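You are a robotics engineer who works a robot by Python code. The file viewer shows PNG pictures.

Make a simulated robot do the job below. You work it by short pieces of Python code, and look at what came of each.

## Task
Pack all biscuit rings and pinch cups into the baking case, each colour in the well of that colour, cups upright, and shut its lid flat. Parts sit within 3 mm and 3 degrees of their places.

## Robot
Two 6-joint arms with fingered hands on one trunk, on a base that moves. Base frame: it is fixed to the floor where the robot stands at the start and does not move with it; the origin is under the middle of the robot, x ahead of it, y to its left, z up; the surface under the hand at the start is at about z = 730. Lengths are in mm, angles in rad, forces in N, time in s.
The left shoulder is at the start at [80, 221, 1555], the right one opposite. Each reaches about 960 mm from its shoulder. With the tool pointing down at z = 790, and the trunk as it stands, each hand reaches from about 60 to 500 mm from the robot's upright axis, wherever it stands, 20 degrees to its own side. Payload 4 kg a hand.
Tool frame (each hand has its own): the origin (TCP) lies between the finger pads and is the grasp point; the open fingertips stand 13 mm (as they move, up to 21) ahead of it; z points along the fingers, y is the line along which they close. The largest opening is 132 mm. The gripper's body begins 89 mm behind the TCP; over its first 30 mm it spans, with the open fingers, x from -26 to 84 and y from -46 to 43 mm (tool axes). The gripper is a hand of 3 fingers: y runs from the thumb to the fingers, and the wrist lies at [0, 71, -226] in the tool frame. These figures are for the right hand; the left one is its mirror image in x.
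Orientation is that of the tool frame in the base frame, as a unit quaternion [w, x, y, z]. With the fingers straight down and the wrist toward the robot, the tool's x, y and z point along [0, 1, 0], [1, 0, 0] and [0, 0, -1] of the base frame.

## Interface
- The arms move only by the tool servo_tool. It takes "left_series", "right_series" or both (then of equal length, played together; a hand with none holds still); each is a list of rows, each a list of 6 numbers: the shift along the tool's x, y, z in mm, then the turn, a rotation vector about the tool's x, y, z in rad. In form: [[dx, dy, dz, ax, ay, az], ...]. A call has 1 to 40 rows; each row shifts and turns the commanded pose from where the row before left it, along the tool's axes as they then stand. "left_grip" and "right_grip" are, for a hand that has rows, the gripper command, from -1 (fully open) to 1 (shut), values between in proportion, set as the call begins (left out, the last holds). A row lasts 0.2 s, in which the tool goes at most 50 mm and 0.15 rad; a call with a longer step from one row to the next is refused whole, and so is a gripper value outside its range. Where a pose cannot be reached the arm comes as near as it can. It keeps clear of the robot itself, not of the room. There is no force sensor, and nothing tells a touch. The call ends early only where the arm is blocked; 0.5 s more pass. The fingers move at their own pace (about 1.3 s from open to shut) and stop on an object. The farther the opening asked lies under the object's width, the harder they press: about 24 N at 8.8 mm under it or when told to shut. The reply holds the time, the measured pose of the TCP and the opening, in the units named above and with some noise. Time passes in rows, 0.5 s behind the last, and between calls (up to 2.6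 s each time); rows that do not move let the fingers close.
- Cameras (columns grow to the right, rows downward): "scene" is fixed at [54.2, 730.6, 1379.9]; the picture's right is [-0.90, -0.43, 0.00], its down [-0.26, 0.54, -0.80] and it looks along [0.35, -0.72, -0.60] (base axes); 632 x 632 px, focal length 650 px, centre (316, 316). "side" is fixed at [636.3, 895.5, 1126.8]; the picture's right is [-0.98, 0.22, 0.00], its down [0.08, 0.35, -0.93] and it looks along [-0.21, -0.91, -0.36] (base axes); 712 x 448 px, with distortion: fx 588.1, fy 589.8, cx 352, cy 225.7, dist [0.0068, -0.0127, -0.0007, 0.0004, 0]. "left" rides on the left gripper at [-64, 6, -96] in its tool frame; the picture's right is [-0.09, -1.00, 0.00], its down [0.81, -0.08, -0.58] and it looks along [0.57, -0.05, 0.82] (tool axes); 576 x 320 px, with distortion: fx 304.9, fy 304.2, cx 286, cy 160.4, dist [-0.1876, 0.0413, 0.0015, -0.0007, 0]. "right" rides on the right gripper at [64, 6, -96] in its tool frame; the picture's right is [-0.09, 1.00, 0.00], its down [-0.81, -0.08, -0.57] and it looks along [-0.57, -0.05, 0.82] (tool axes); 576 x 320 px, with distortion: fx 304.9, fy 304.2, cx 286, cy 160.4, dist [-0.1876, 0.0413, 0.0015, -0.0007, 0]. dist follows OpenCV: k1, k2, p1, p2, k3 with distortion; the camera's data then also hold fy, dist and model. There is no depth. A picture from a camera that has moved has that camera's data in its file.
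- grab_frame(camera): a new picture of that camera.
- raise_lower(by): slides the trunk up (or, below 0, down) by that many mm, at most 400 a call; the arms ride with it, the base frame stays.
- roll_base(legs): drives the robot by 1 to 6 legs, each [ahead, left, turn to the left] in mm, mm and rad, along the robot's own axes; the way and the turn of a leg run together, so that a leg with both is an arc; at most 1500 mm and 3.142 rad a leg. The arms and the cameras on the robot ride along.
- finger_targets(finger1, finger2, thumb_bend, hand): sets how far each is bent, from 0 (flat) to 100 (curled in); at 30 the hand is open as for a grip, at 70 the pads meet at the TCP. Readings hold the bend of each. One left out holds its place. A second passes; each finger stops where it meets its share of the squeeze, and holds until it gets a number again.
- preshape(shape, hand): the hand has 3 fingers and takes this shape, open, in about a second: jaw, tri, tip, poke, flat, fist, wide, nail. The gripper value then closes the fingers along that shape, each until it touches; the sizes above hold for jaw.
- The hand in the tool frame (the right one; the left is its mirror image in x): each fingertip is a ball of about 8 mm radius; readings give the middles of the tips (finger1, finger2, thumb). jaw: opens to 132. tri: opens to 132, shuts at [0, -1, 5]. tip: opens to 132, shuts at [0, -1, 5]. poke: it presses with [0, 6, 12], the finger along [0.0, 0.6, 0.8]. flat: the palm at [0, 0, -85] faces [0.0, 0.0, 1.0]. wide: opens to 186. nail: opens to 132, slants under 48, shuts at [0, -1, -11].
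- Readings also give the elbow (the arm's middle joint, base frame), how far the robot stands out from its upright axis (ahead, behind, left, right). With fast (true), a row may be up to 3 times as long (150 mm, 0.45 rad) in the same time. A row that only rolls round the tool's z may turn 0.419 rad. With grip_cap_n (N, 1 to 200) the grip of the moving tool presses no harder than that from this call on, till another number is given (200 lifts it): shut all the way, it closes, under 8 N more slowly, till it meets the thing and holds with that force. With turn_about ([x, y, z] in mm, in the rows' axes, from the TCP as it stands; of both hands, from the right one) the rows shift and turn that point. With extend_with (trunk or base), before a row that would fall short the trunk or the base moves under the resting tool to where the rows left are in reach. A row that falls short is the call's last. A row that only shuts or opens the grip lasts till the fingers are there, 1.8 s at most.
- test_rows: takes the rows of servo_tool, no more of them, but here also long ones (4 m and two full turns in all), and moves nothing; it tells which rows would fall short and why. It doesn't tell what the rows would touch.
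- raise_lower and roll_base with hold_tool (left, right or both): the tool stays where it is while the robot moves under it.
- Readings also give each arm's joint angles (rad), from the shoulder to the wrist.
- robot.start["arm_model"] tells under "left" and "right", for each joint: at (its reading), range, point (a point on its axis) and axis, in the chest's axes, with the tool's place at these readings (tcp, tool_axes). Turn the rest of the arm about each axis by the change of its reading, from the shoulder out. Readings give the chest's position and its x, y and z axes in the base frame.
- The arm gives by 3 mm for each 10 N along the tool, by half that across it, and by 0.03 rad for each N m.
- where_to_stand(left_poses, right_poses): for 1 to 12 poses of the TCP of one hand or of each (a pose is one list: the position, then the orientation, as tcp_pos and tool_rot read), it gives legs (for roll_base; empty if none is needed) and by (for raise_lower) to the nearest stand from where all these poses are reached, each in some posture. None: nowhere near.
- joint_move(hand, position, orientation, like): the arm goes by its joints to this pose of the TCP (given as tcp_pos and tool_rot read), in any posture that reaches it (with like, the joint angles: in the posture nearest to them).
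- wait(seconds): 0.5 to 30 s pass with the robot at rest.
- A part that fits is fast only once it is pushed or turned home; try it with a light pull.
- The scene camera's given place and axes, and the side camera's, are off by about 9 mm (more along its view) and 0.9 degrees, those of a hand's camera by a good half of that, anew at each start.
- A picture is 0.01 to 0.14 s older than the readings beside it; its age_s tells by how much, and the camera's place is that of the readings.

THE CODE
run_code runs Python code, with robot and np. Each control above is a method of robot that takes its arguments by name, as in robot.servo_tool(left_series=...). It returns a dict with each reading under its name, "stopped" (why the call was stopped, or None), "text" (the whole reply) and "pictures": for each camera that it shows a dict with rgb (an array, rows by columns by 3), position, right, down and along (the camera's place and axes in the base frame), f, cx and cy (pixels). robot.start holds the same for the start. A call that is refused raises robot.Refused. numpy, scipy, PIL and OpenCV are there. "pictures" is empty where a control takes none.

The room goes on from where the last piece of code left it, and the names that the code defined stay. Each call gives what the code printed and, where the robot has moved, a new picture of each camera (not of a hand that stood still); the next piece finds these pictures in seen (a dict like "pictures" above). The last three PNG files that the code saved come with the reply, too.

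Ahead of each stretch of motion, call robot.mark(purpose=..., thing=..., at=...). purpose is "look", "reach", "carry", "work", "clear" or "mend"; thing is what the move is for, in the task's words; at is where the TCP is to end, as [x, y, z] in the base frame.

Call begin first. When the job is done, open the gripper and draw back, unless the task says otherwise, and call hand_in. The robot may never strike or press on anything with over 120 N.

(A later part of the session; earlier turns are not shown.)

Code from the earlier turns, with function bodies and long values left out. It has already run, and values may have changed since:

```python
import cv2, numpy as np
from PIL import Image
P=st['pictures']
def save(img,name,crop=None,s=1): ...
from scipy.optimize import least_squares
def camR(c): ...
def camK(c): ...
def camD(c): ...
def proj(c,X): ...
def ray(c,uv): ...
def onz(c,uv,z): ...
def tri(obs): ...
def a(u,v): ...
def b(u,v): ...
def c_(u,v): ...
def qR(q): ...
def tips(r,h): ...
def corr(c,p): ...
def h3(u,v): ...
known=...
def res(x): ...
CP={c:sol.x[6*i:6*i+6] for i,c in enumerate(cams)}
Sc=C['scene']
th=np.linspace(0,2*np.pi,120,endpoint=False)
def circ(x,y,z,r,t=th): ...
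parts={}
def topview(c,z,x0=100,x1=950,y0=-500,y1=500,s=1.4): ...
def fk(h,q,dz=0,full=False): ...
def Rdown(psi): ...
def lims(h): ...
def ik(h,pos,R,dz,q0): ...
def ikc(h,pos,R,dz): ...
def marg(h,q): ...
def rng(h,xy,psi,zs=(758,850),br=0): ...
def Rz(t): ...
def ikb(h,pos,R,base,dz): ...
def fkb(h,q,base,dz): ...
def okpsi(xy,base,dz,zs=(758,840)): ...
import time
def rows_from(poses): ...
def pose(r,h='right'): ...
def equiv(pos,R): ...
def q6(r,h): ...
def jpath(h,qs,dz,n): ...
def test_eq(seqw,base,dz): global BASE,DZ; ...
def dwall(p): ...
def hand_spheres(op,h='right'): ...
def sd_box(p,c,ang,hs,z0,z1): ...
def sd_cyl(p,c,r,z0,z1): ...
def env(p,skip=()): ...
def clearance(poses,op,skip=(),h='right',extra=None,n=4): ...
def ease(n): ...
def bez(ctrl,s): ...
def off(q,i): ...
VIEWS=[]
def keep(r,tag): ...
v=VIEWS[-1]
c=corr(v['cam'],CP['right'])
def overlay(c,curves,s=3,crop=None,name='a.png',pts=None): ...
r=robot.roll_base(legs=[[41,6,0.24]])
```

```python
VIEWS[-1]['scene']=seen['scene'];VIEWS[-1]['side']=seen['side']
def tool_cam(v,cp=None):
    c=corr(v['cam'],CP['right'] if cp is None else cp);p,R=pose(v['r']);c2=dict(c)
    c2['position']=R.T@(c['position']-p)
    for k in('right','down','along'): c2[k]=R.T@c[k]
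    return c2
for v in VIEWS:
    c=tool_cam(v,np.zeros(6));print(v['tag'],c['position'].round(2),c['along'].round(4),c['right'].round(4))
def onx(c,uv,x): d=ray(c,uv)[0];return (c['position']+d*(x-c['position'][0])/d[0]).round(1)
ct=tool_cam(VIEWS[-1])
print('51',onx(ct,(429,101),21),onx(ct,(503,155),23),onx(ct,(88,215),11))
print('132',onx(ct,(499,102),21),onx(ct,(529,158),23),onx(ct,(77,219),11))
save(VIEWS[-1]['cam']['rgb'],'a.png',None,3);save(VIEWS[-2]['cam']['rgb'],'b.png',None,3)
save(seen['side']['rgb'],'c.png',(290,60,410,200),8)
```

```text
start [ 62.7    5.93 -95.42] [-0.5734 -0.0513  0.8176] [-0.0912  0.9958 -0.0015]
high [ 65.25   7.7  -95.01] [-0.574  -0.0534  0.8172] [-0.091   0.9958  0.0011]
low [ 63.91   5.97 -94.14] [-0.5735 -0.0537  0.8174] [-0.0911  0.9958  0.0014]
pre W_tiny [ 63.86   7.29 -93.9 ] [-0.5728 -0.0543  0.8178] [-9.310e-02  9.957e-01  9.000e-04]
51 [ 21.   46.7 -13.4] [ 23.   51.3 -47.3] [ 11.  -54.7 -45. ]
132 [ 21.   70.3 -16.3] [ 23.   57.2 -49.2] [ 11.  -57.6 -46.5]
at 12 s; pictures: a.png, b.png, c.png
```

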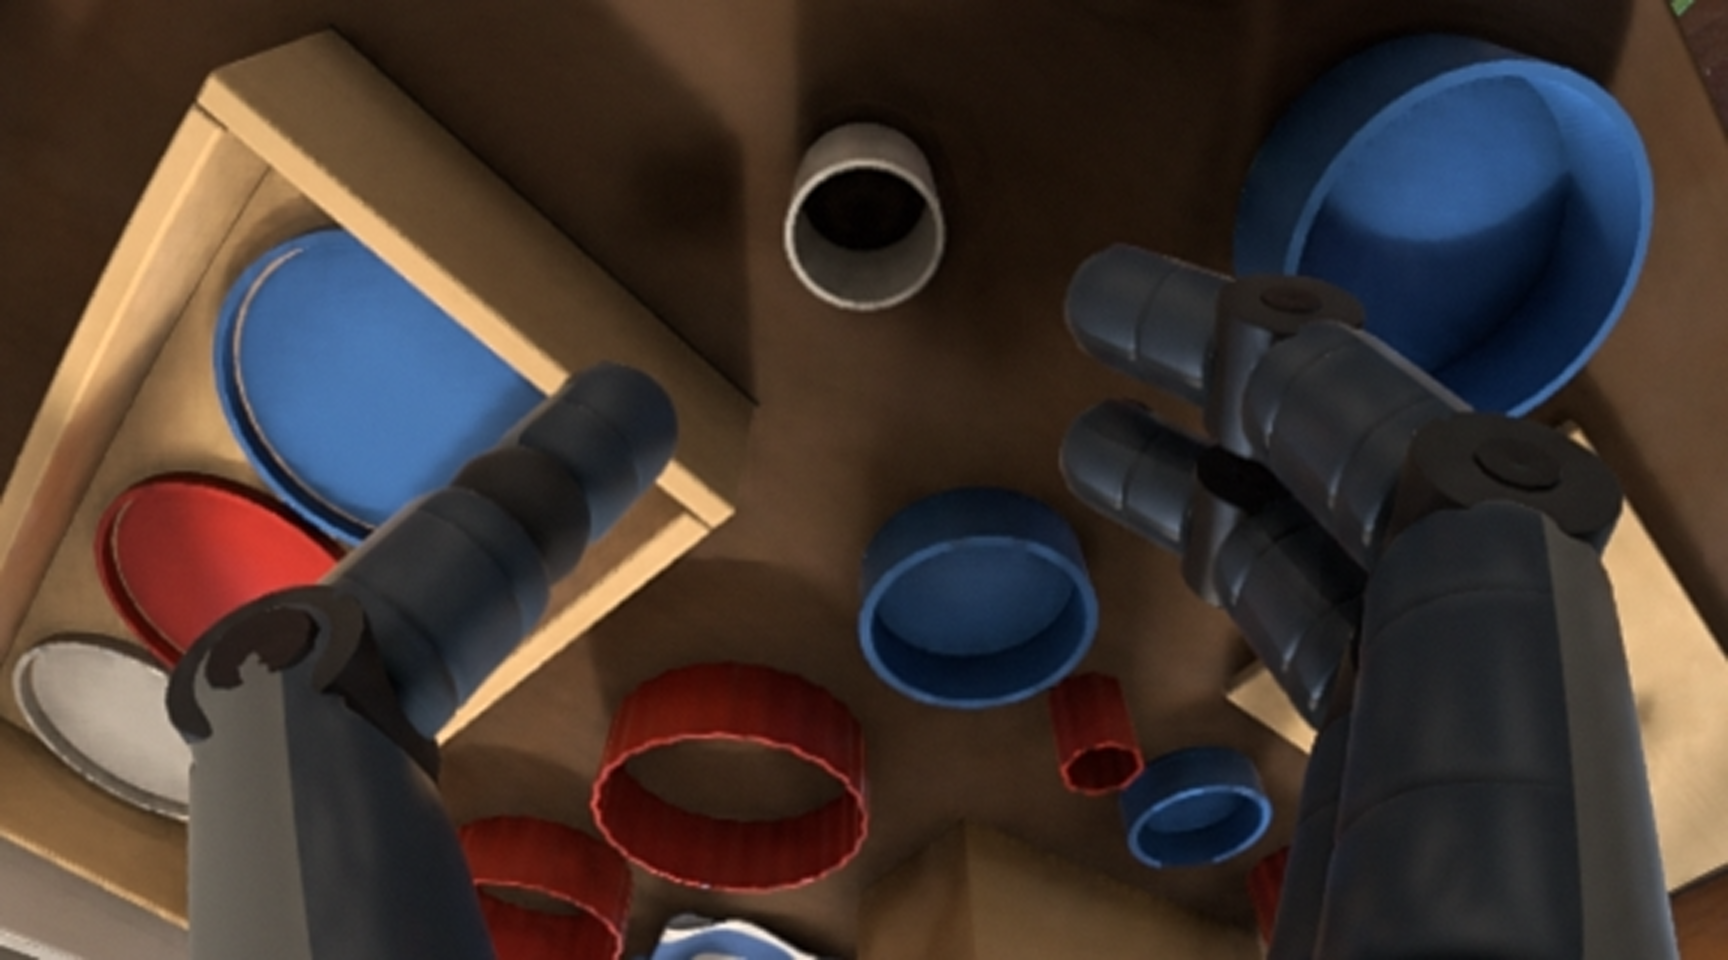

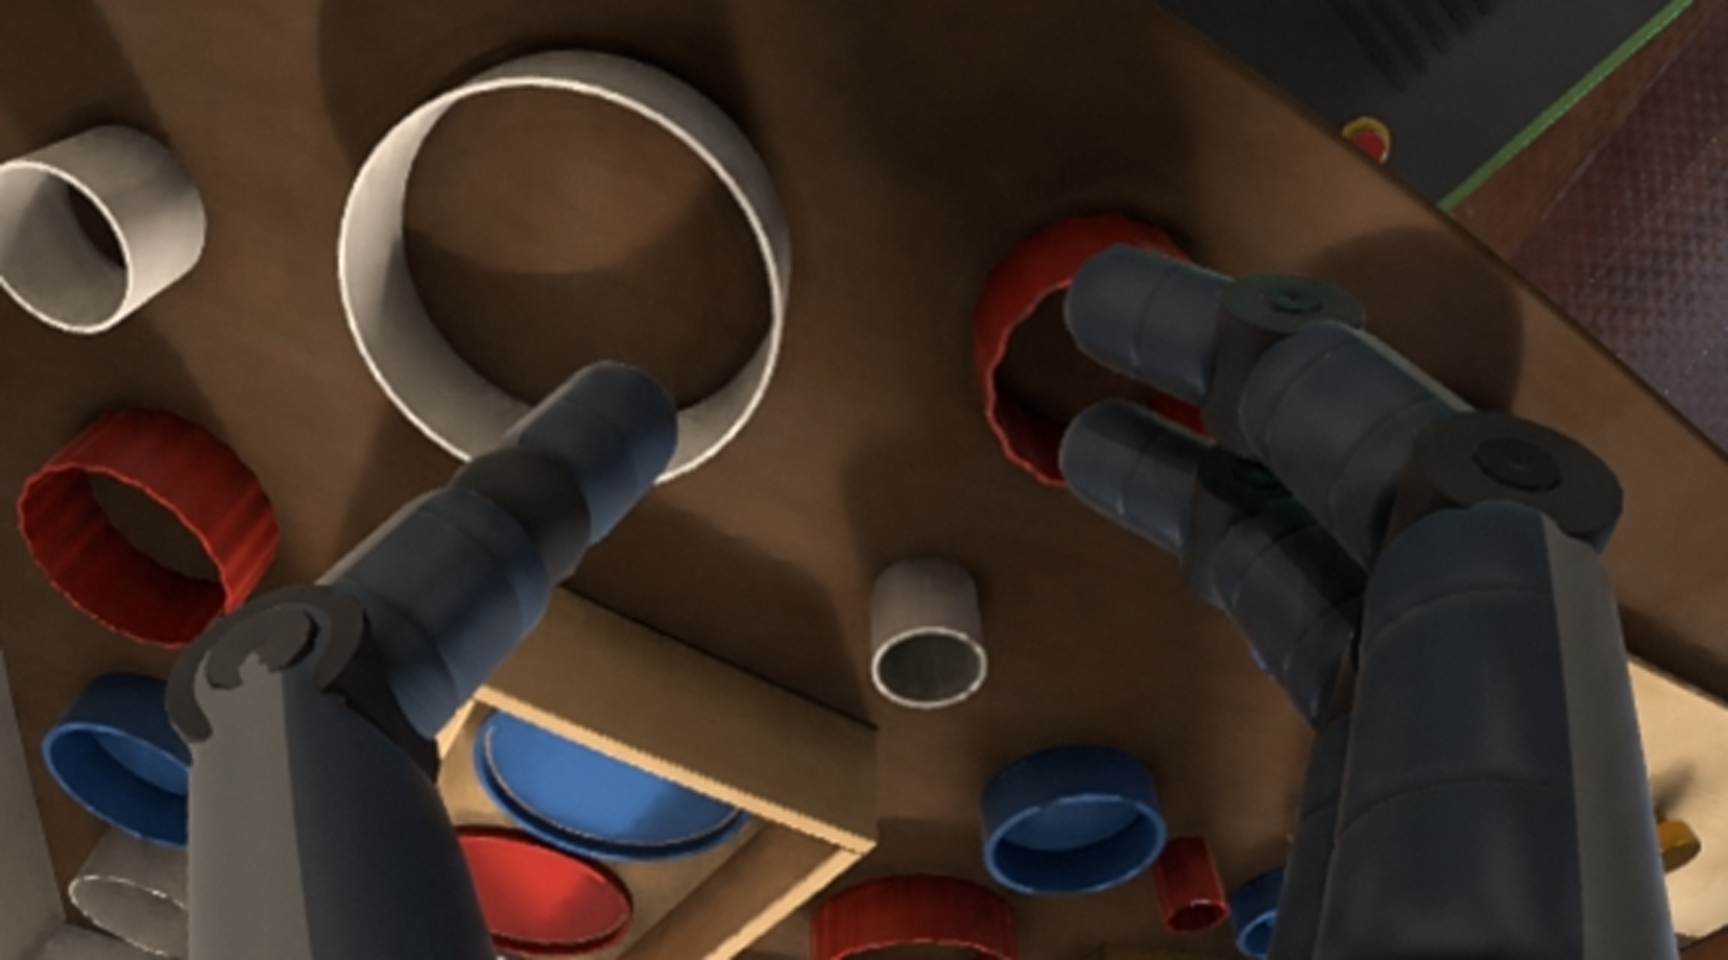

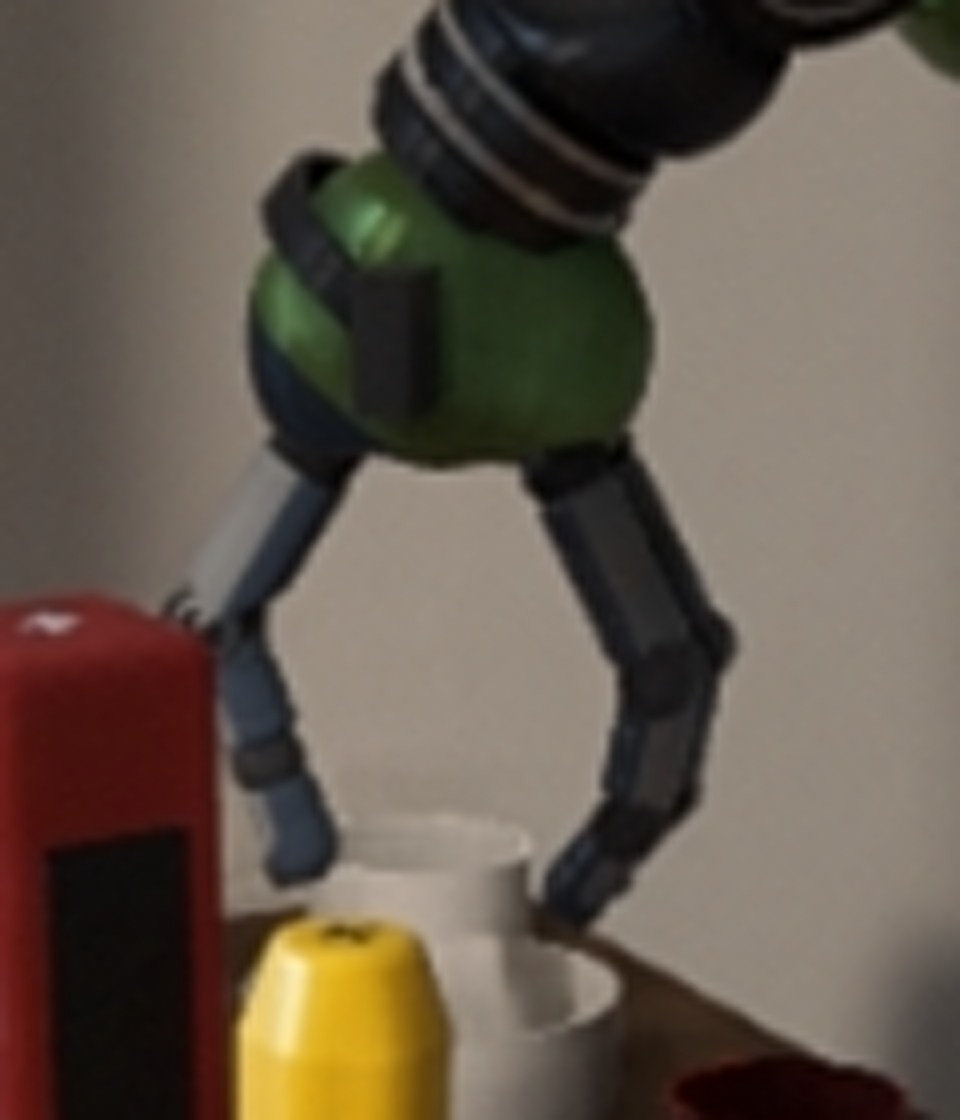

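```python
from scipy.ndimage import map_coordinates, gaussian_filter1d
def finger_chains(tp):
    ch=[]
    for i,t in enumerate(np.array(tp,float)):
        yt=abs(t[1]);x=t[0]
        if i<2: ch.append((np.array([t,[x,46.7+(yt-34)*0.59,t[2]-19.5],[x,51.3+(yt-34)*0.15,-48],[x,27,-92]]),[8.3,10,12,12]))
        else:
            pip=np.array([x,-(54.7+(yt-35)*0.075),-45.5]);ch.append((np.array([t,t+(pip-t)*.42,pip,[x,-28,-92]]),[8.6,10,12.5,12.5]))
    return ch
def chain_spheres(tp,n=6):
    s=[]
    for pts,rad in finger_chains(tp):
        for j in range(3):
            for t in np.arange(n)/n: s.append([*(pts[j]+(pts[j+1]-pts[j])*t),rad[j]+(rad[j+1]-rad[j])*t])
    return np.array(s)
def tips_for(op): y=op/2+8;return [[12.3,y,5.7],[-12,y,5.7],[0,-y-1,4.2]]
def hand_spheres(op,h='right'):
    tp=tips_for(op);nails=[[t[0],t[1]+np.sign(t[1])*(2+op/25),t[2]+7.5,2] for t in tp]
    return np.vstack([chain_spheres(tp,3),nails,[[0,0,-125,47],[66,6,-105,20],[60,6,-125,20],[-40,0,-125,18],[0,30,-175,42],[0,71,-226,52]]])
def fin_occ(v,c,X,m=2.5):
    if 'r' not in v: return np.zeros(len(X),bool)
    p,R=pose(v['r']);s=chain_spheres(v['r']['right_fingertips']);cen=p+s[:,:3]@R.T
    o=c['position'];d=X-o;L=np.linalg.norm(d,axis=1);d=d/L[:,None]
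    t=(cen-o)@d.T;dist=np.sqrt(np.maximum(((cen-o)**2).sum(1)[:,None]-t**2,0))
    return ((dist<(s[:,3]+m)[:,None])&(t<L[None]+12)).any(0)
def tube_occ(o,X,q,m=0.0):
    # is the segment X->o blocked by tube q (x,y,r,t,z,zb)?
    d=o-X;t1=np.clip((q['z']-X[:,2])/d[:,2],0,1);t0=np.clip((q.get('zb',730)-X[:,2])/d[:,2],0,1)
    ts=t0[:,None]+(t1-t0)[:,None]*np.linspace(0,1,12)[None]
    rr=np.hypot(X[:,0,None]+d[:,0,None]*ts-q['x'],X[:,1,None]+d[:,1,None]*ts-q['y'])
    return (t1>t0+1e-6)&(rr.min(1)<q['r']+m)&(rr.max(1)>q['r']-q.get('t',2)-m)
def stat_occ(o,X):
    d=o-X;ts=np.linspace(3,200,40)[None]/np.abs(d[:,2:3]);ts=np.minimum(ts,1)
    pts=(X[:,None]+d[:,None]*ts[...,None]).reshape(-1,3)
    e=env(pts,skip=list(parts));return np.min([e[k] for k in('case','block','redtool','yellow','cloth','lid') if k in e],axis=0).reshape(len(X),-1).min(1)<1.5
def edge_pts(q,kind,ang):
    r=q['r']-(q['t'] if kind in'BD' else q['t']/2 if kind=='M' else 0);z=q['z'] if kind in'ABM' else q.get('zb',730)
    if kind=='D': z=q.get('zi',z)
    return circ(q['x'],q['y'],z,r,ang)
def normal_search(img,uv,nrm,w,ridge=False,minmag=2.5):
    s=np.arange(-w-2,w+2.01,.25);tg=np.c_[-nrm[:,1],nrm[:,0]]
    pr=0
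    for tt in(-1,0,1):
        Pp=uv[:,None]+nrm[:,None]*s[None,:,None]+tt*tg[:,None]*.8
        pr=pr+cv2.remap(img,Pp[...,0].astype(np.float32),Pp[...,1].astype(np.float32),cv2.INTER_CUBIC,borderMode=cv2.BORDER_REPLICATE)/3
    if ridge: g=np.maximum(-gaussian_filter1d(pr.mean(2),ridge*4,axis=1,order=2,mode='nearest')*16*ridge**2*2,0)
    else: g=np.linalg.norm(gaussian_filter1d(pr,2,axis=1,order=1,mode='nearest'),axis=2)*4
    lm=np.zeros(g.shape,bool);lm[:,1:-1]=(g[:,1:-1]>=g[:,:-2])&(g[:,1:-1]>g[:,2:]);lm&=np.abs(s)<=w
    sc=np.where(lm,g*np.exp(-.5*(s/(w*.8))**2),0);i=np.clip(sc.argmax(1),1,len(s)-2);k=np.arange(len(uv))
    a0,a1,a2=g[k,i-1],g[k,i],g[k,i+1];den=a0-2*a1+a2
    off=s[i]+.25*np.where(den<-1e-6,.5*(a0-a2)/np.minimum(den,-1e-6),0)
    return off,(sc[k,i]>0)&(a1>minmag),a1
def measure(v,c,name,q,others,w,kinds='ABCD',n=72,creases=False,ridge=1.0,static=True):
    img=v['cam']['rgb'].astype(np.float32);o=c['position'];H,W=img.shape[:2];out=[]
    ang=np.linspace(0,2*np.pi,n,endpoint=False)
    for kind in kinds:
        X=edge_pts(q,kind,ang);rad=np.c_[np.cos(ang),np.sin(ang)]
        dv=o-X;face=(dv[:,:2]*rad).sum(1)/np.abs(dv[:,2])
        ok={'A':face<-.03,'B':face>.03,'C':face>.12,'D':face<-.12,'M':face>-99}[kind]
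        if creases and kind in'AB': ok=face>-99
        if kind=='D':
            t1=(q['z']-X[:,2])/dv[:,2];ok&=np.hypot(*(X[:,:2]+dv[:,:2]*t1[:,None]-[q['x'],q['y']]).T)<q['r']-q['t']-2.5
        qq=(X-o)@camR(c).T;ok&=(qq[:,2]>20)&(np.hypot(qq[:,0],qq[:,1])<1.35*qq[:,2])
        if not ok.any(): continue
        uv=proj(c,X);ok&=(uv[:,0]>3)&(uv[:,0]<W-4)&(uv[:,1]>3)&(uv[:,1]<H-4)&~fin_occ(v,c,X)
        for k2,q2 in others.items():
            if k2!=name and np.hypot(q2['x']-q['x'],q2['y']-q['y'])<220: ok&=~tube_occ(o,X+[0,0,.3],q2,1.0)
        if not ok.any(): continue
        if static: ok[ok]&=~stat_occ(o,X[ok])
        if not ok.any(): continue
        tg=proj(c,edge_pts(q,kind,ang+.01))-uv;tg/=np.linalg.norm(tg,axis=1)[:,None];nrm=np.c_[tg[:,1],-tg[:,0]]
        off,good,mag=normal_search(img,uv[ok],nrm[ok],w,ridge=ridge if kind=='M' else False)
        if good.any(): out.append(dict(name=name,kind=kind,ang=ang[ok][good],uv=(uv[ok]+nrm[ok]*off[:,None])[good],n=nrm[ok][good],mag=mag[good]))
    return out
def edge_res(c,q,m): return ((proj(c,edge_pts(q,m['kind'],m['ang']))-m['uv'])*m['n']).sum(1)
ORD={'W':['W_tiny','W_farsmall','W_left','W_farright','W_farleft','W_big','W_big2'],'R':['R_tiny','R_small','R_med','R_dark','R_far','R_left','R_big'],'B':['B_big','B_far','B_med','B_small']}
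for k,p in parts.items(): p['t']={'W':1.8,'R':1.5,'B':3}[k[0]];p['zb']=730
for k in ORD['W']+ORD['R']: parts[k]['z']=761
for k in ORD['B']: parts[k]['zi']=733.5
parts['R_left'].update(x=693,y=28)
FV=[dict(tag='scene',cam=seen['scene'],key='scene'),dict(tag='side',cam=seen['side'],key='side')]
for v in VIEWS: v['key']='right'
def bundle(views,names,w,verbose=True,posesig=(.3,.001)):
    global TZ
    ms=[]
    for vi,v in enumerate(views):
        c=vcam(v)
        for k in names:
            if k in v.get('hide',()): continue
            for m in measure(v,c,k,parts[k],parts,w if v['key']=='right' else min(w,2),n=48): m['vi']=vi;ms.append(m)
    keys=['right','scene','side'];hv=[i for i,v in enumerate(views) if v['key']=='right']
    x0=np.r_[np.concatenate([CP[k] for k in keys]),np.concatenate([views[i].get('dp',np.zeros(6)) for i in hv]),TZ,[parts[ORD[c][0]]['t'] for c in'WRB'],[parts[ORD[c][0]]['z'] for c in'WR'],np.concatenate([[parts[k]['x'],parts[k]['y'],parts[k]['r'],parts[k]['z']] for k in names])]
    def unpack(x):
        cp={k:x[6*i:6*i+6] for i,k in enumerate(keys)};j=18;dp={i:x[j+6*n:j+6*n+6] for n,i in enumerate(hv)};j+=6*len(hv)
        tz=x[j];tt=dict(zip('WRB',x[j+1:j+4]));zz=dict(zip('WR',x[j+4:j+6]));j+=6;pp={}
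        for k in names:
            pp[k]=dict(parts[k],x=x[j],y=x[j+1],r=x[j+2],z=zz.get(k[0],x[j+3]),t=tt[k[0]],zb=tz);j+=4
            if k[0]=='B': pp[k]['zi']=tz+3.5
        return cp,dp,tz,pp
    def f(x):
        cp,dp,tz,pp=unpack(x);cs=[corr(v['cam'],cp[v['key']]+dp.get(i,0)) for i,v in enumerate(views)]
        r=[edge_res(cs[m['vi']],pp[m['name']],m)/(.6 if not(m['kind']=='D' and m['name'][0]=='B') else 3) for m in ms]
        r=np.concatenate(r);r=np.sign(r)*np.sqrt(np.log1p(r**2))*.6
        pr=[cp['right']/[3,3,4,.006,.006,.006],cp['scene']/[5,5,8,.012,.012,.012],cp['side']/[5,5,8,.009,.009,.009],[(tz-730)/3],(x-x0)*1e-3]+[d/np.repeat(posesig,3) for d in dp.values()]
        for cn,Xk,uv in known:
            if cn in('scene','side'): pr.append((proj(corr(P[cn],cp[cn]),Xk)[0]-uv)/1.0)
        return np.r_[r,np.concatenate(pr)]
    s=least_squares(f,x0,x_scale='jac',max_nfev=8)
    cp,dp,TZ,pp=unpack(s.x);CP.update(cp)
    for i in hv: views[i]['dp']=dp[i]
    for k in names: parts[k].update(pp[k])
    if verbose:
        for i,v in enumerate(views):
            rr=np.concatenate([edge_res(vcam(v),parts[m['name']],m) for m in ms if m['vi']==i]);print(v['tag'],len(rr),'med',np.median(np.abs(rr)).round(2),(v.get('dp',np.zeros(6))*[1,1,1,1e3,1e3,1e3]).round(2))
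        print({k:(CP[k]*[1,1,1,1e3,1e3,1e3]).round(1) for k in keys},'TZ',round(TZ,2))
    return ms
def vcam(v): return corr(v['cam'],CP[v['key']]+v.get('dp',0))
TZ=730;FV[0]['hide']=['R_far','W_farsmall','W_big2'];FV[1]['hide']=['W_farright','W_big2','W_farsmall','W_tiny']
t0=time.time()
for w in (5,3,2): ms=bundle(VIEWS+FV,list(parts),w);print(time.time()-t0)
for c in 'WRB':
    for k in ORD[c]: print(k,{a_:round(float(b_),1) for a_,b_ in parts[k].items()})
def show(v,ms_,vi,name,s=3,pp=None,crop=None):
    pp=pp or parts
    overlay(vcam(v),[edge_pts(q,kd,th) for q in pp.values() for kd in'A'],s=s,name=name,crop=crop,pts=np.vstack([m['uv'] for m in ms_ if m.get('vi',vi)==vi]))
show(VIEWS[1],ms,1,'a.png');show(VIEWS[2],ms,2,'b.png');show(VIEWS[3],ms,3,'c.png')
```

```text
start 247 med 0.47 [ 0.02 -0.01  0.03 -0.14  0.39 -0.35]
high 846 med 0.4 [-0.12  0.13  0.27 -0.77 -0.54  0.22]
low 519 med 0.22 [ 0.09 -0.18 -0.63  0.11 -0.33  0.09]
pre W_tiny 445 med 0.23 [-0.02  0.1   0.32  0.65  0.53  0.04]
scene 1045 med 0.27 [0. 0. 0. 0. 0. 0.]
side 644 med 0.24 [0. 0. 0. 0. 0. 0.]
{'right': array([-2.6,  4.2, -3.5, -5.5,  1.5,  0. ]), 'scene': array([  4.7,  -3.9,  -3.8,  -1.2, -10.5,  20.6]), 'side': array([ 4.3,  2.7,  6.4, -3.5, -2.4, -3.8])} TZ 729.75
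21.986634492874146
start 249 med 0.14 [ 0.03  0.01  0.04 -0.2   0.14 -0.08]
high 857 med 0.29 [-0.09  0.08  0.37 -0.75 -0.46  0.03]
low 546 med 0.18 [ 0.08 -0.21 -0.7   0.34 -0.15 -0.06]
pre W_tiny 460 med 0.22 [-0.03  0.17  0.27  0.45  0.51  0.11]
scene 1046 med 0.27 [0. 0. 0. 0. 0. 0.]
side 648 med 0.25 [0. 0. 0. 0. 0. 0.]
{'right': array([-1.8,  4.4, -3.6, -5.8,  1.1, -0.1]), 'scene': array([  4.4,  -3.3,  -4.1,  -0.7, -10.3,  20.3]), 'side': array([ 4.1,  2.6,  6.1, -3.5, -2. , -4.2])} TZ 730.05
46.70267915725708
start 249 med 0.12 [ 0.02 -0.02  0.07 -0.17  0.11  0.02]
high 834 med 0.27 [-0.05  0.11  0.36 -0.78 -0.46 -0.1 ]
low 534 med 0.17 [ 0.05 -0.22 -0.71  0.33 -0.08 -0.01]
pre W_tiny 452 med 0.22 [-0.04  0.18  0.25  0.47  0.46  0.08]
scene 1050 med 0.28 [0. 0. 0. 0. 0. 0.]
side 648 med 0.27 [0. 0. 0. 0. 0. 0.]
{'right': array([-1.7,  4.5, -3.7, -5.5,  1. , -0.3]), 'scene': array([  4.7,  -3.6,  -4.3,  -1. , -10.5,  20.2]), 'side': array([ 4.2,  2.6,  6.1, -3.6, -2. , -4.5])} TZ 730.1
69.39646577835083
W_tiny {'x': 415.7, 'y': -126.8, 'z': 760.3, 'r': 16.1, 't': 1.6, 'zb': 730.1}
W_farsmall {'x': 453.4, 'y': -369.8, 'z': 760.3, 'r': 21.6, 't': 1.6, 'zb': 730.1}
W_left {'x': 787.7, 'y': 59.9, 'z': 760.3, 'r': 27.2, 't': 1.6, 'zb': 730.1}
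W_farright {'x': 363.5, 'y': -399.0, 'z': 760.3, 'r': 32.5, 't': 1.6, 'zb': 730.1}
W_farleft {'x': 797.3, 'y': -270.6, 'z': 760.3, 'r': 38.4, 't': 1.6, 'zb': 730.1}
W_big {'x': 473.3, 'y': 378.6, 'z': 760.3, 'r': 43.5, 't': 1.6, 'zb': 730.1}
W_big2 {'x': 388.7, 'y': -263.3, 'z': 760.3, 'r': 49.1, 't': 1.6, 'zb': 730.1}
R_tiny {'x': 451.7, 'y': 57.7, 'z': 759.6, 'r': 12.1, 't': 1.7, 'zb': 730.1}
R_small {'x': 376.3, 'y': 387.7, 'z': 759.6, 'r': 18.7, 't': 1.7, 'zb': 730.1}
R_med {'x': 424.2, 'y': 225.6, 'z': 759.6, 'r': 24.1, 't': 1.7, 'zb': 730.1}
R_dark {'x': 322.2, 'y': -158.3, 'z': 759.6, 'r': 29.1, 't': 1.7, 'zb': 730.1}
R_far {'x': 543.5, 'y': -328.1, 'z': 759.6, 'r': 34.9, 't': 1.7, 'zb': 730.1}
R_left {'x': 694.0, 'y': 29.4, 'z': 759.6, 'r': 40.1, 't': 1.7, 'zb': 730.1}
R_big {'x': 566.6, 'y': 11.4, 'z': 759.6, 'r': 45.7, 't': 1.7, 'zb': 730.1}
B_big {'x': 306.6, 'y': -49.5, 'z': 760.0, 'r': 46.6, 't': 2.7, 'zb': 730.1, 'zi': 733.6}
B_far {'x': 679.4, 'y': -298.8, 'z': 755.0, 'r': 39.4, 't': 2.7, 'zb': 730.1, 'zi': 733.6}
B_med {'x': 456.0, 'y': -12.7, 'z': 753.1, 'r': 33.3, 't': 2.7, 'zb': 730.1, 'zi': 733.6}
B_small {'x': 443.1, 'y': 131.0, 'z': 749.3, 'r': 26.7, 't': 2.7, 'zb': 730.1, 'zi': 733.6}
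at 12 s; pictures: a.png, b.png, c.png
```

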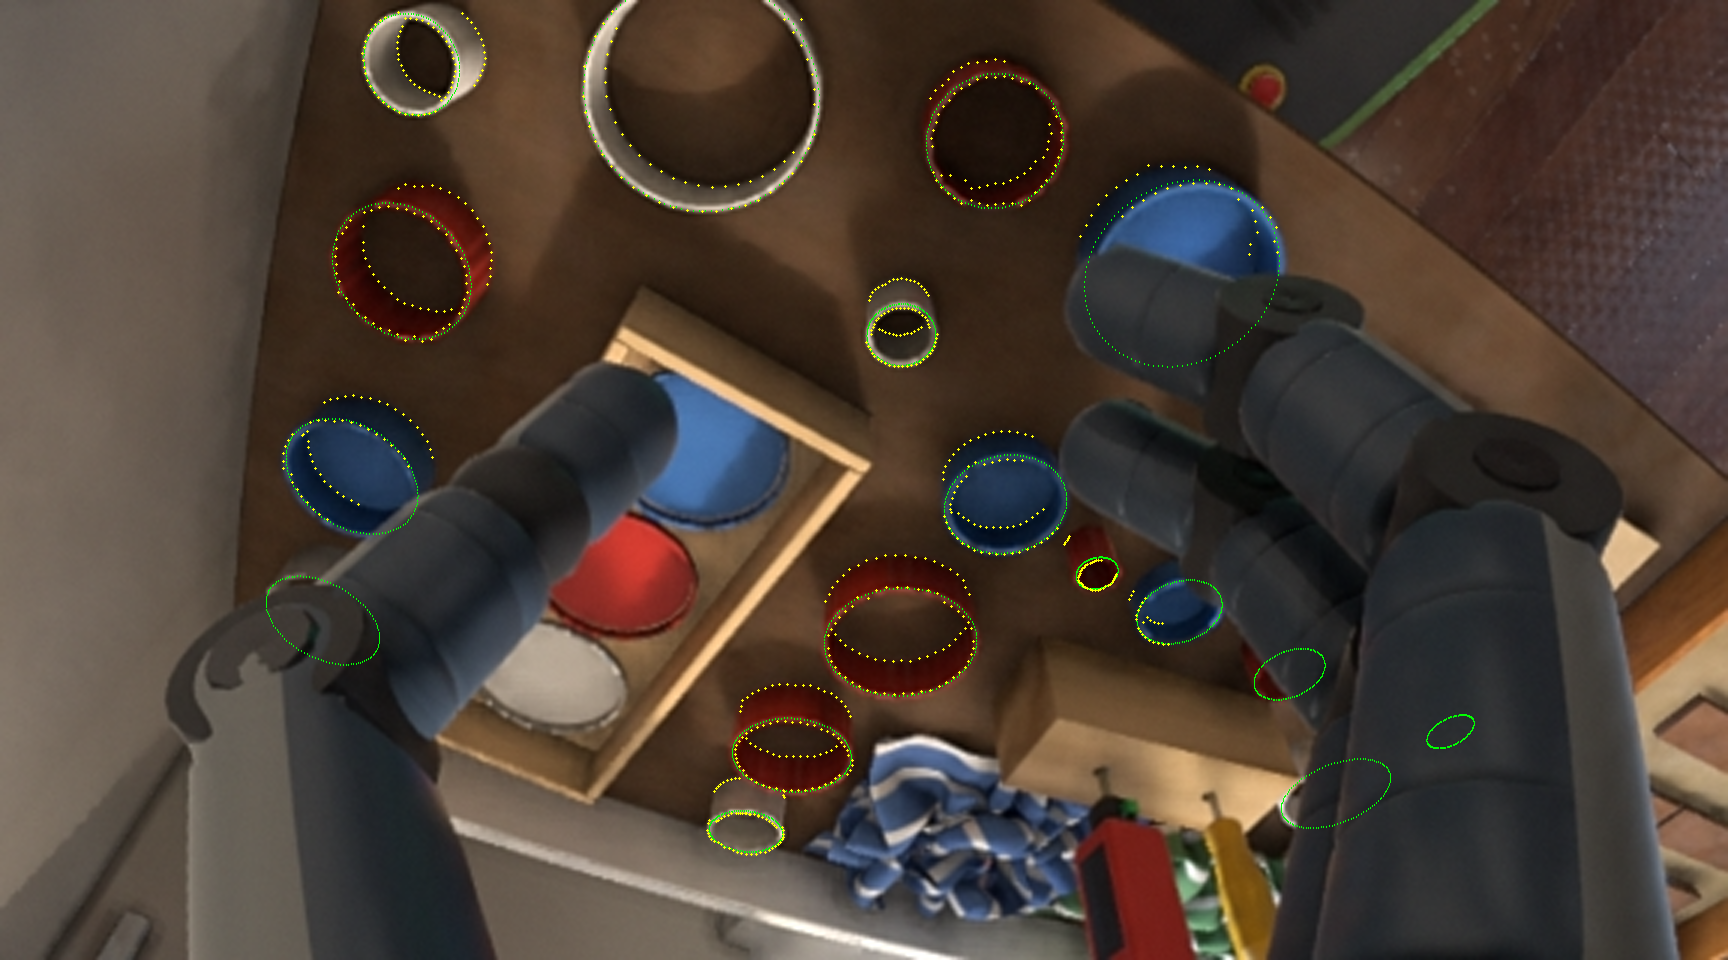

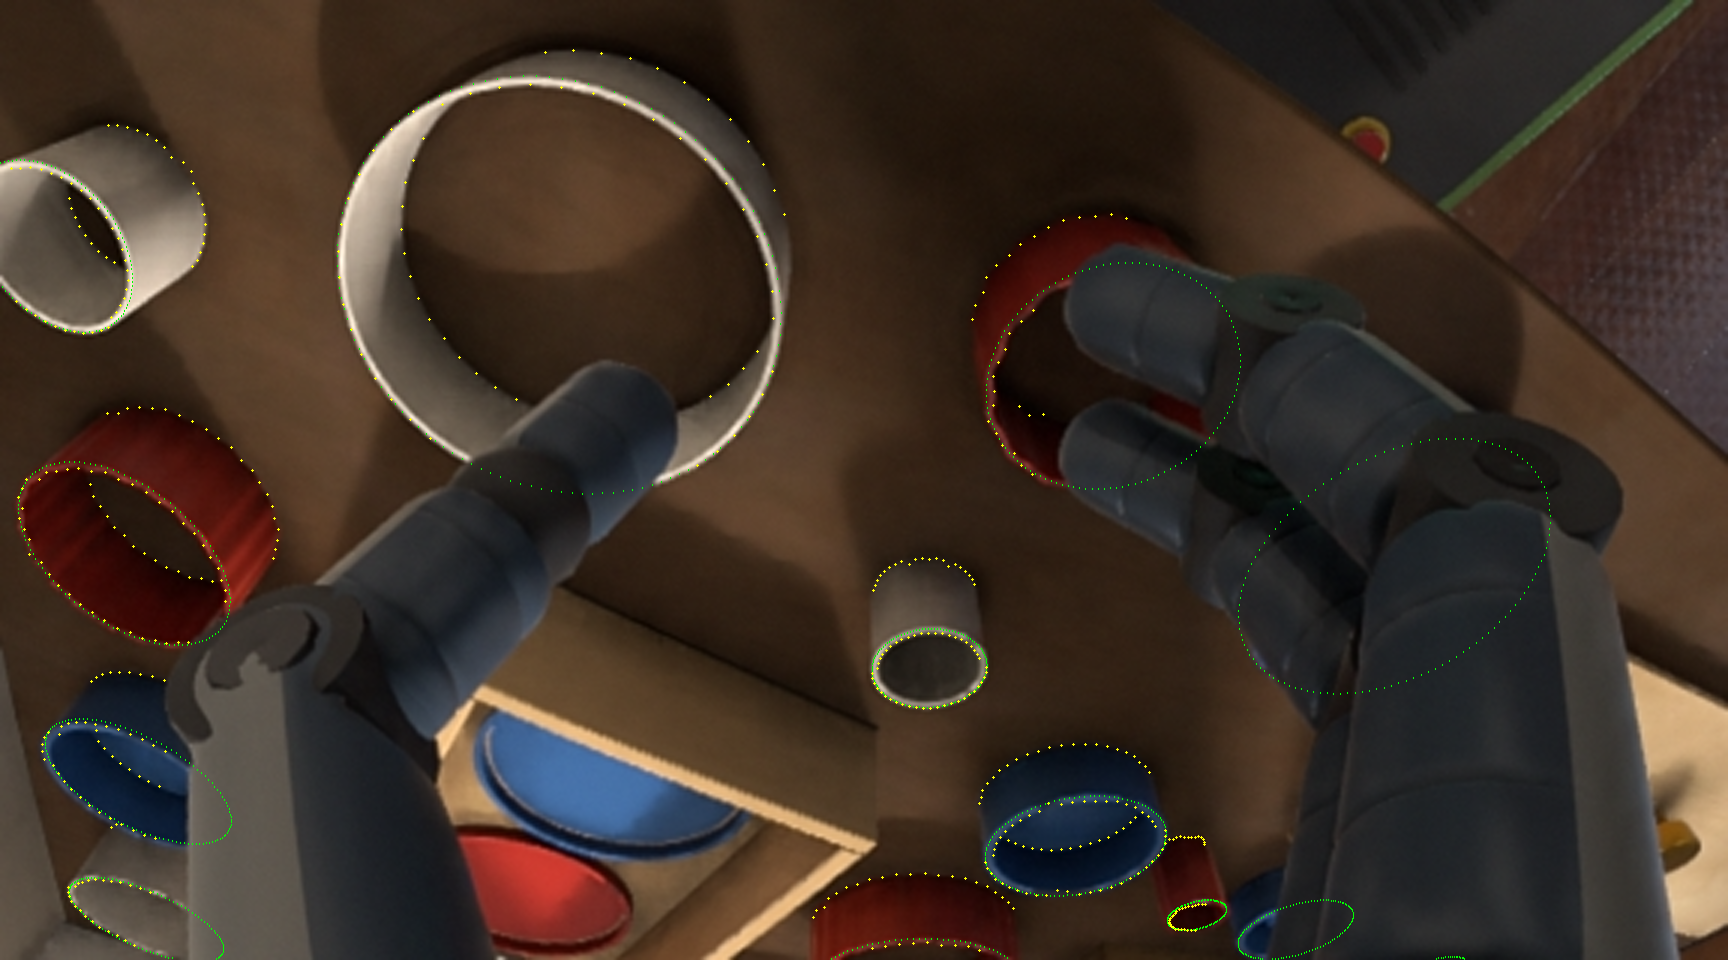

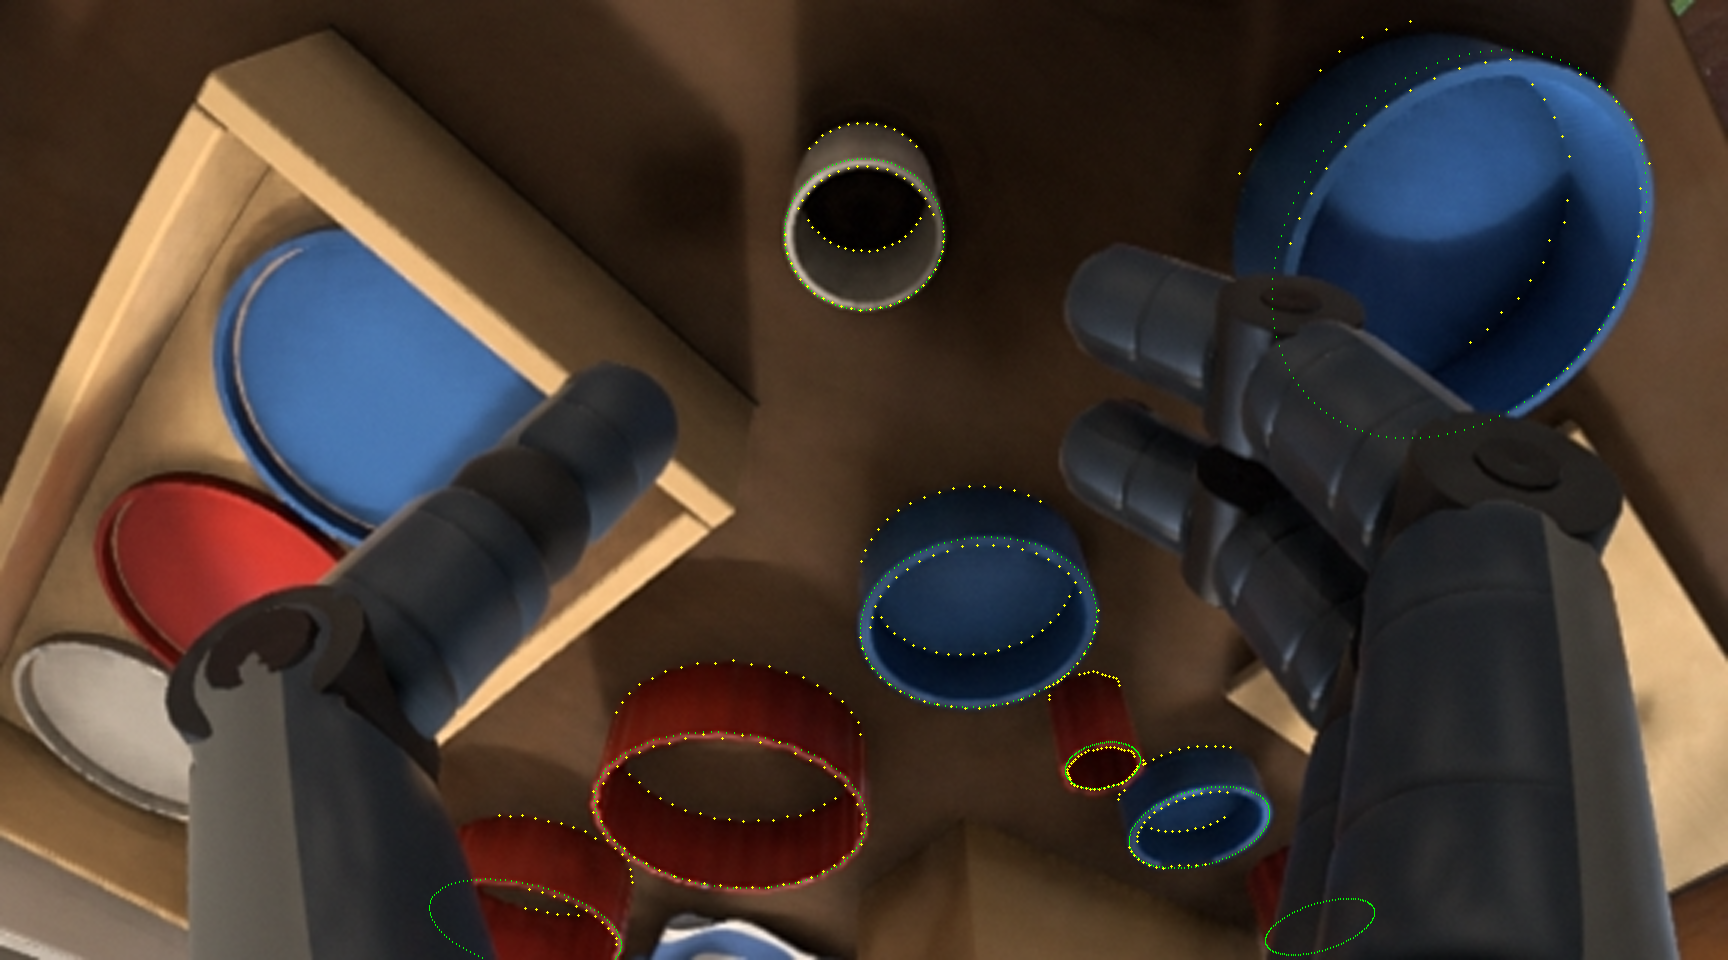

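```python
def gradimg(v):
    if 'G' not in v:
        im=cv2.GaussianBlur(np.sqrt(v['cam']['rgb'].astype(np.float32)*60),(0,0),.7)
        v['G']=(cv2.Sobel(im,cv2.CV_32F,1,0)/8,cv2.Sobel(im,cv2.CV_32F,0,1)/8)
    return v['G']
def vis_edges(v,c,name,q,others,kinds='ABCD',n=72,creases=True,static=True,fm=2.5):
    o=c['position'];H,W=v['cam']['rgb'].shape[:2];ang=np.linspace(0,2*np.pi,n,endpoint=False);out=[]
    for kind in kinds:
        X=edge_pts(q,kind,ang);rad=np.c_[np.cos(ang),np.sin(ang)];dv=o-X;face=(dv[:,:2]*rad).sum(1)/np.abs(dv[:,2])
        ok={'A':face<-.03,'B':face>.03,'C':face>.12,'D':face<-.12,'M':face>-99}[kind]
        if creases and kind in'AB': ok=face>-99
        if kind=='D':
            t1=(q['z']-X[:,2])/dv[:,2];ok&=np.hypot(*(X[:,:2]+dv[:,:2]*t1[:,None]-[q['x'],q['y']]).T)<q['r']-q['t']-2.5
        qq=(X-o)@camR(c).T;ok&=(qq[:,2]>20)&(np.hypot(qq[:,0],qq[:,1])<1.35*qq[:,2])
        if not ok.any(): continue
        uv=proj(c,X);ok&=(uv[:,0]>3)&(uv[:,0]<W-4)&(uv[:,1]>3)&(uv[:,1]<H-4)&~fin_occ(v,c,X,fm)
        for k2,q2 in others.items():
            if k2!=name and np.hypot(q2['x']-q['x'],q2['y']-q['y'])<220: ok&=~tube_occ(o,X+[0,0,.3],q2,.7)
        if static and ok.any(): ok[ok]&=~stat_occ(o,X[ok])
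        if ok.any(): out.append((kind,ang[ok]))
    return out
def coarse(vs,name,q,others,rng_=6,step=.5,kinds='ABCD',dzs=(0,),static=True):
    g=np.arange(-rng_,rng_+.01,step);sh=np.array([[a_,b_,z] for a_ in g for b_ in g for z in dzs]);sc=np.zeros(len(sh))
    for v in vs:
        c=vcam(v);gx,gy=gradimg(v)
        for kind,ang in vis_edges(v,c,name,q,others,kinds,static=static):
            X=edge_pts(q,kind,ang);uv=proj(c,X);tg=proj(c,edge_pts(q,kind,ang+.01))-uv;tg/=np.linalg.norm(tg,axis=1)[:,None]
            U=proj(c,(X[None]+sh[:,None]).reshape(-1,3)).reshape(len(sh),-1,2).astype(np.float32)
            ax=cv2.remap(gx,U[...,0],U[...,1],cv2.INTER_LINEAR);ay=cv2.remap(gy,U[...,0],U[...,1],cv2.INTER_LINEAR)
            m=np.linalg.norm(ax*tg[None,:,1,None]-ay*tg[None,:,0,None],axis=2)
            sc+=np.sqrt(m).sum(1)
    b_=sh[sc.argmax()];q2=dict(q,x=q['x']+b_[0],y=q['y']+b_[1],z=q['z']+b_[2],zb=q['zb']+b_[2])
    if 'zi' in q: q2['zi']=q['zi']+b_[2]
    return q2
for i,k in enumerate(ORD['W']): parts[k].update(r=16.1+5.5*i,z=760.1)
for i,k in enumerate(ORD['R']): parts[k].update(r=13.1+5.45*i,z=760.1)
for i,k in enumerate(ORD['B']): parts[k].update(r=46.2-6.5*i,z=760.1-3.5*i,t=2.8)
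for k in parts:
    q=coarse([v for v in VIEWS+FV if k not in v.get('hide',())],k,parts[k],parts,4);print(k,round(q['x']-parts[k]['x'],1),round(q['y']-parts[k]['y'],1),end='; ');parts[k]=q
for w in (1.8,1.5): ms=bundle(VIEWS+FV,list(parts),w,verbose=w<1.6,posesig=(.5,.001))
for c in 'WRB':
    for k in ORD[c]: print(k,{a_:round(float(b_),1) for a_,b_ in parts[k].items()})
def a4(u,v): return (70+(u+.5)/4-.5,(v+.5)/4-.5)
def c7(u,v): return (130+(u+.5)/7-.5,80+(v+.5)/7-.5)
V1,V2,V3=[vcam(v) for v in VIEWS[1:4]];Sc=vcam(FV[0]);Dc=vcam(FV[1])
for k,obs in {'near-left top':[(V1,c7(1126,524)),(V2,h3(878,846)),(V3,h3(735,512)),(Sc,a(949,430))],
 'near-right top':[(V1,c7(544,203)),(V2,h3(484,684)),(V3,h3(213,72)),(Sc,a(1044,277))],
 'far-left top':[(V1,c7(470,1316)),(Dc,c_(131,290))],'far-right top':[(Sc,a(386,185)),(Dc,c_(131,213))],
 'near-left bot':[(V1,c7(1126,408)),(V2,h3(877,727)),(V3,h3(756,404))],'near-right bot':[(V1,c7(590,105)),(V3,h3(330,28))]}.items():
    X,e=tri(obs);print(k,X.round(1),e)
show(VIEWS[3],ms,3,'c.png')
save(FV[0]['cam']['rgb'],'a.png',(120,200,345,310),7)
```

```text
W_farleft 2.5 -1.0; B_far -0.5 1.0; R_far 0.0 0.0; W_farsmall 0.5 -1.0; W_farright -1.0 -0.5; W_big2 0.0 0.0; W_tiny 0.0 0.0; R_dark 0.0 0.0; B_big -2.5 0.0; B_med 0.0 -0.5; R_tiny -0.5 1.5; B_small -0.5 0.0; R_big -1.0 0.0; R_left -2.5 0.5; W_left 1.0 -3.0; R_med 0.0 -0.5; W_big -0.5 -1.0; R_small -0.5 0.5; start 246 med 0.11 [ 0.04 -0.01  0.12 -0.17  0.07 -0.15]
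high 820 med 0.24 [-0.04  0.09  0.63 -0.57 -0.19  0.06]
low 534 med 0.17 [ 0.07 -0.17 -1.06  0.21 -0.02  0.05]
pre W_tiny 446 med 0.19 [-0.12  0.2   0.27  0.35  0.14  0.04]
scene 1048 med 0.3 [0. 0. 0. 0. 0. 0.]
side 639 med 0.25 [0. 0. 0. 0. 0. 0.]
{'right': array([-1.5,  4.1, -3. , -6.3, -0.3, -0.2]), 'scene': array([  5.2,  -2.5,  -4.6,  -0.3, -11. ,  21.3]), 'side': array([ 4.2,  2.6,  5.3, -3.8, -1.9, -2.9])} TZ 729.85
W_tiny {'x': 415.8, 'y': -126.9, 'z': 760.0, 'r': 16.1, 't': 1.6, 'zb': 729.9}
W_farsmall {'x': 453.4, 'y': -369.8, 'z': 760.0, 'r': 21.6, 't': 1.6, 'zb': 729.9}
W_left {'x': 788.5, 'y': 58.9, 'z': 760.0, 'r': 27.2, 't': 1.6, 'zb': 729.9}
W_farright {'x': 363.4, 'y': -399.0, 'z': 760.0, 'r': 32.6, 't': 1.6, 'zb': 729.9}
W_farleft {'x': 798.7, 'y': -271.3, 'z': 760.0, 'r': 38.2, 't': 1.6, 'zb': 729.9}
W_big {'x': 473.5, 'y': 378.8, 'z': 760.0, 'r': 43.5, 't': 1.6, 'zb': 729.9}
W_big2 {'x': 388.7, 'y': -263.3, 'z': 760.0, 'r': 49.1, 't': 1.6, 'zb': 729.9}
R_tiny {'x': 451.8, 'y': 57.6, 'z': 759.3, 'r': 12.2, 't': 1.7, 'zb': 729.9}
R_small {'x': 376.5, 'y': 388.1, 'z': 759.3, 'r': 18.7, 't': 1.7, 'zb': 729.9}
R_med {'x': 424.4, 'y': 225.7, 'z': 759.3, 'r': 24.2, 't': 1.7, 'zb': 729.9}
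R_dark {'x': 322.2, 'y': -158.0, 'z': 759.3, 'r': 29.4, 't': 1.7, 'zb': 729.9}
R_far {'x': 543.5, 'y': -328.3, 'z': 759.3, 'r': 35.0, 't': 1.7, 'zb': 729.9}
R_left {'x': 692.6, 'y': 29.6, 'z': 759.3, 'r': 40.4, 't': 1.7, 'zb': 729.9}
R_big {'x': 566.6, 'y': 11.2, 'z': 759.3, 'r': 45.6, 't': 1.7, 'zb': 729.9}
B_big {'x': 305.7, 'y': -49.4, 'z': 759.4, 'r': 47.0, 't': 2.8, 'zb': 729.9, 'zi': 733.4}
B_far {'x': 679.3, 'y': -298.7, 'z': 755.3, 'r': 39.3, 't': 2.8, 'zb': 729.9, 'zi': 733.4}
B_med {'x': 456.1, 'y': -13.0, 'z': 752.7, 'r': 33.3, 't': 2.8, 'zb': 729.9, 'zi': 733.4}
B_small {'x': 443.3, 'y': 130.8, 'z': 748.8, 'r': 26.9, 't': 2.8, 'zb': 729.9, 'zi': 733.4}
near-left top [471.5 -96.4 776.9] [array([-0.3,  0.3]), array([ 0.1, -0.3]), array([0.2, 0.2]), array([0.3, 0.1])]
near-right top [ 486.2 -228.1  778.8] [array([2. , 0.7]), array([-5.1, -1. ]), array([2.4, 1.6]), array([ 0.3, -0.1])]
far-left top [813.  -54.2 776.7] [array([ 0.1, -0.1]), array([-0.1, -0.1])]
far-right top [ 831.7 -189.7  775.4] [array([-0.1, -0.4]), array([0.3, 0.4])]
near-left bot [471.2 -96.2 729.5] [array([-0.4,  0.1]), array([0.1, 0. ]), array([ 0.6, -0.2])]
near-right bot [ 488.7 -231.2  729.7] [array([-0.1,  0.2]), array([ 0.3, -0.4])]
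at 12 s; pictures: c.png, a.png
```

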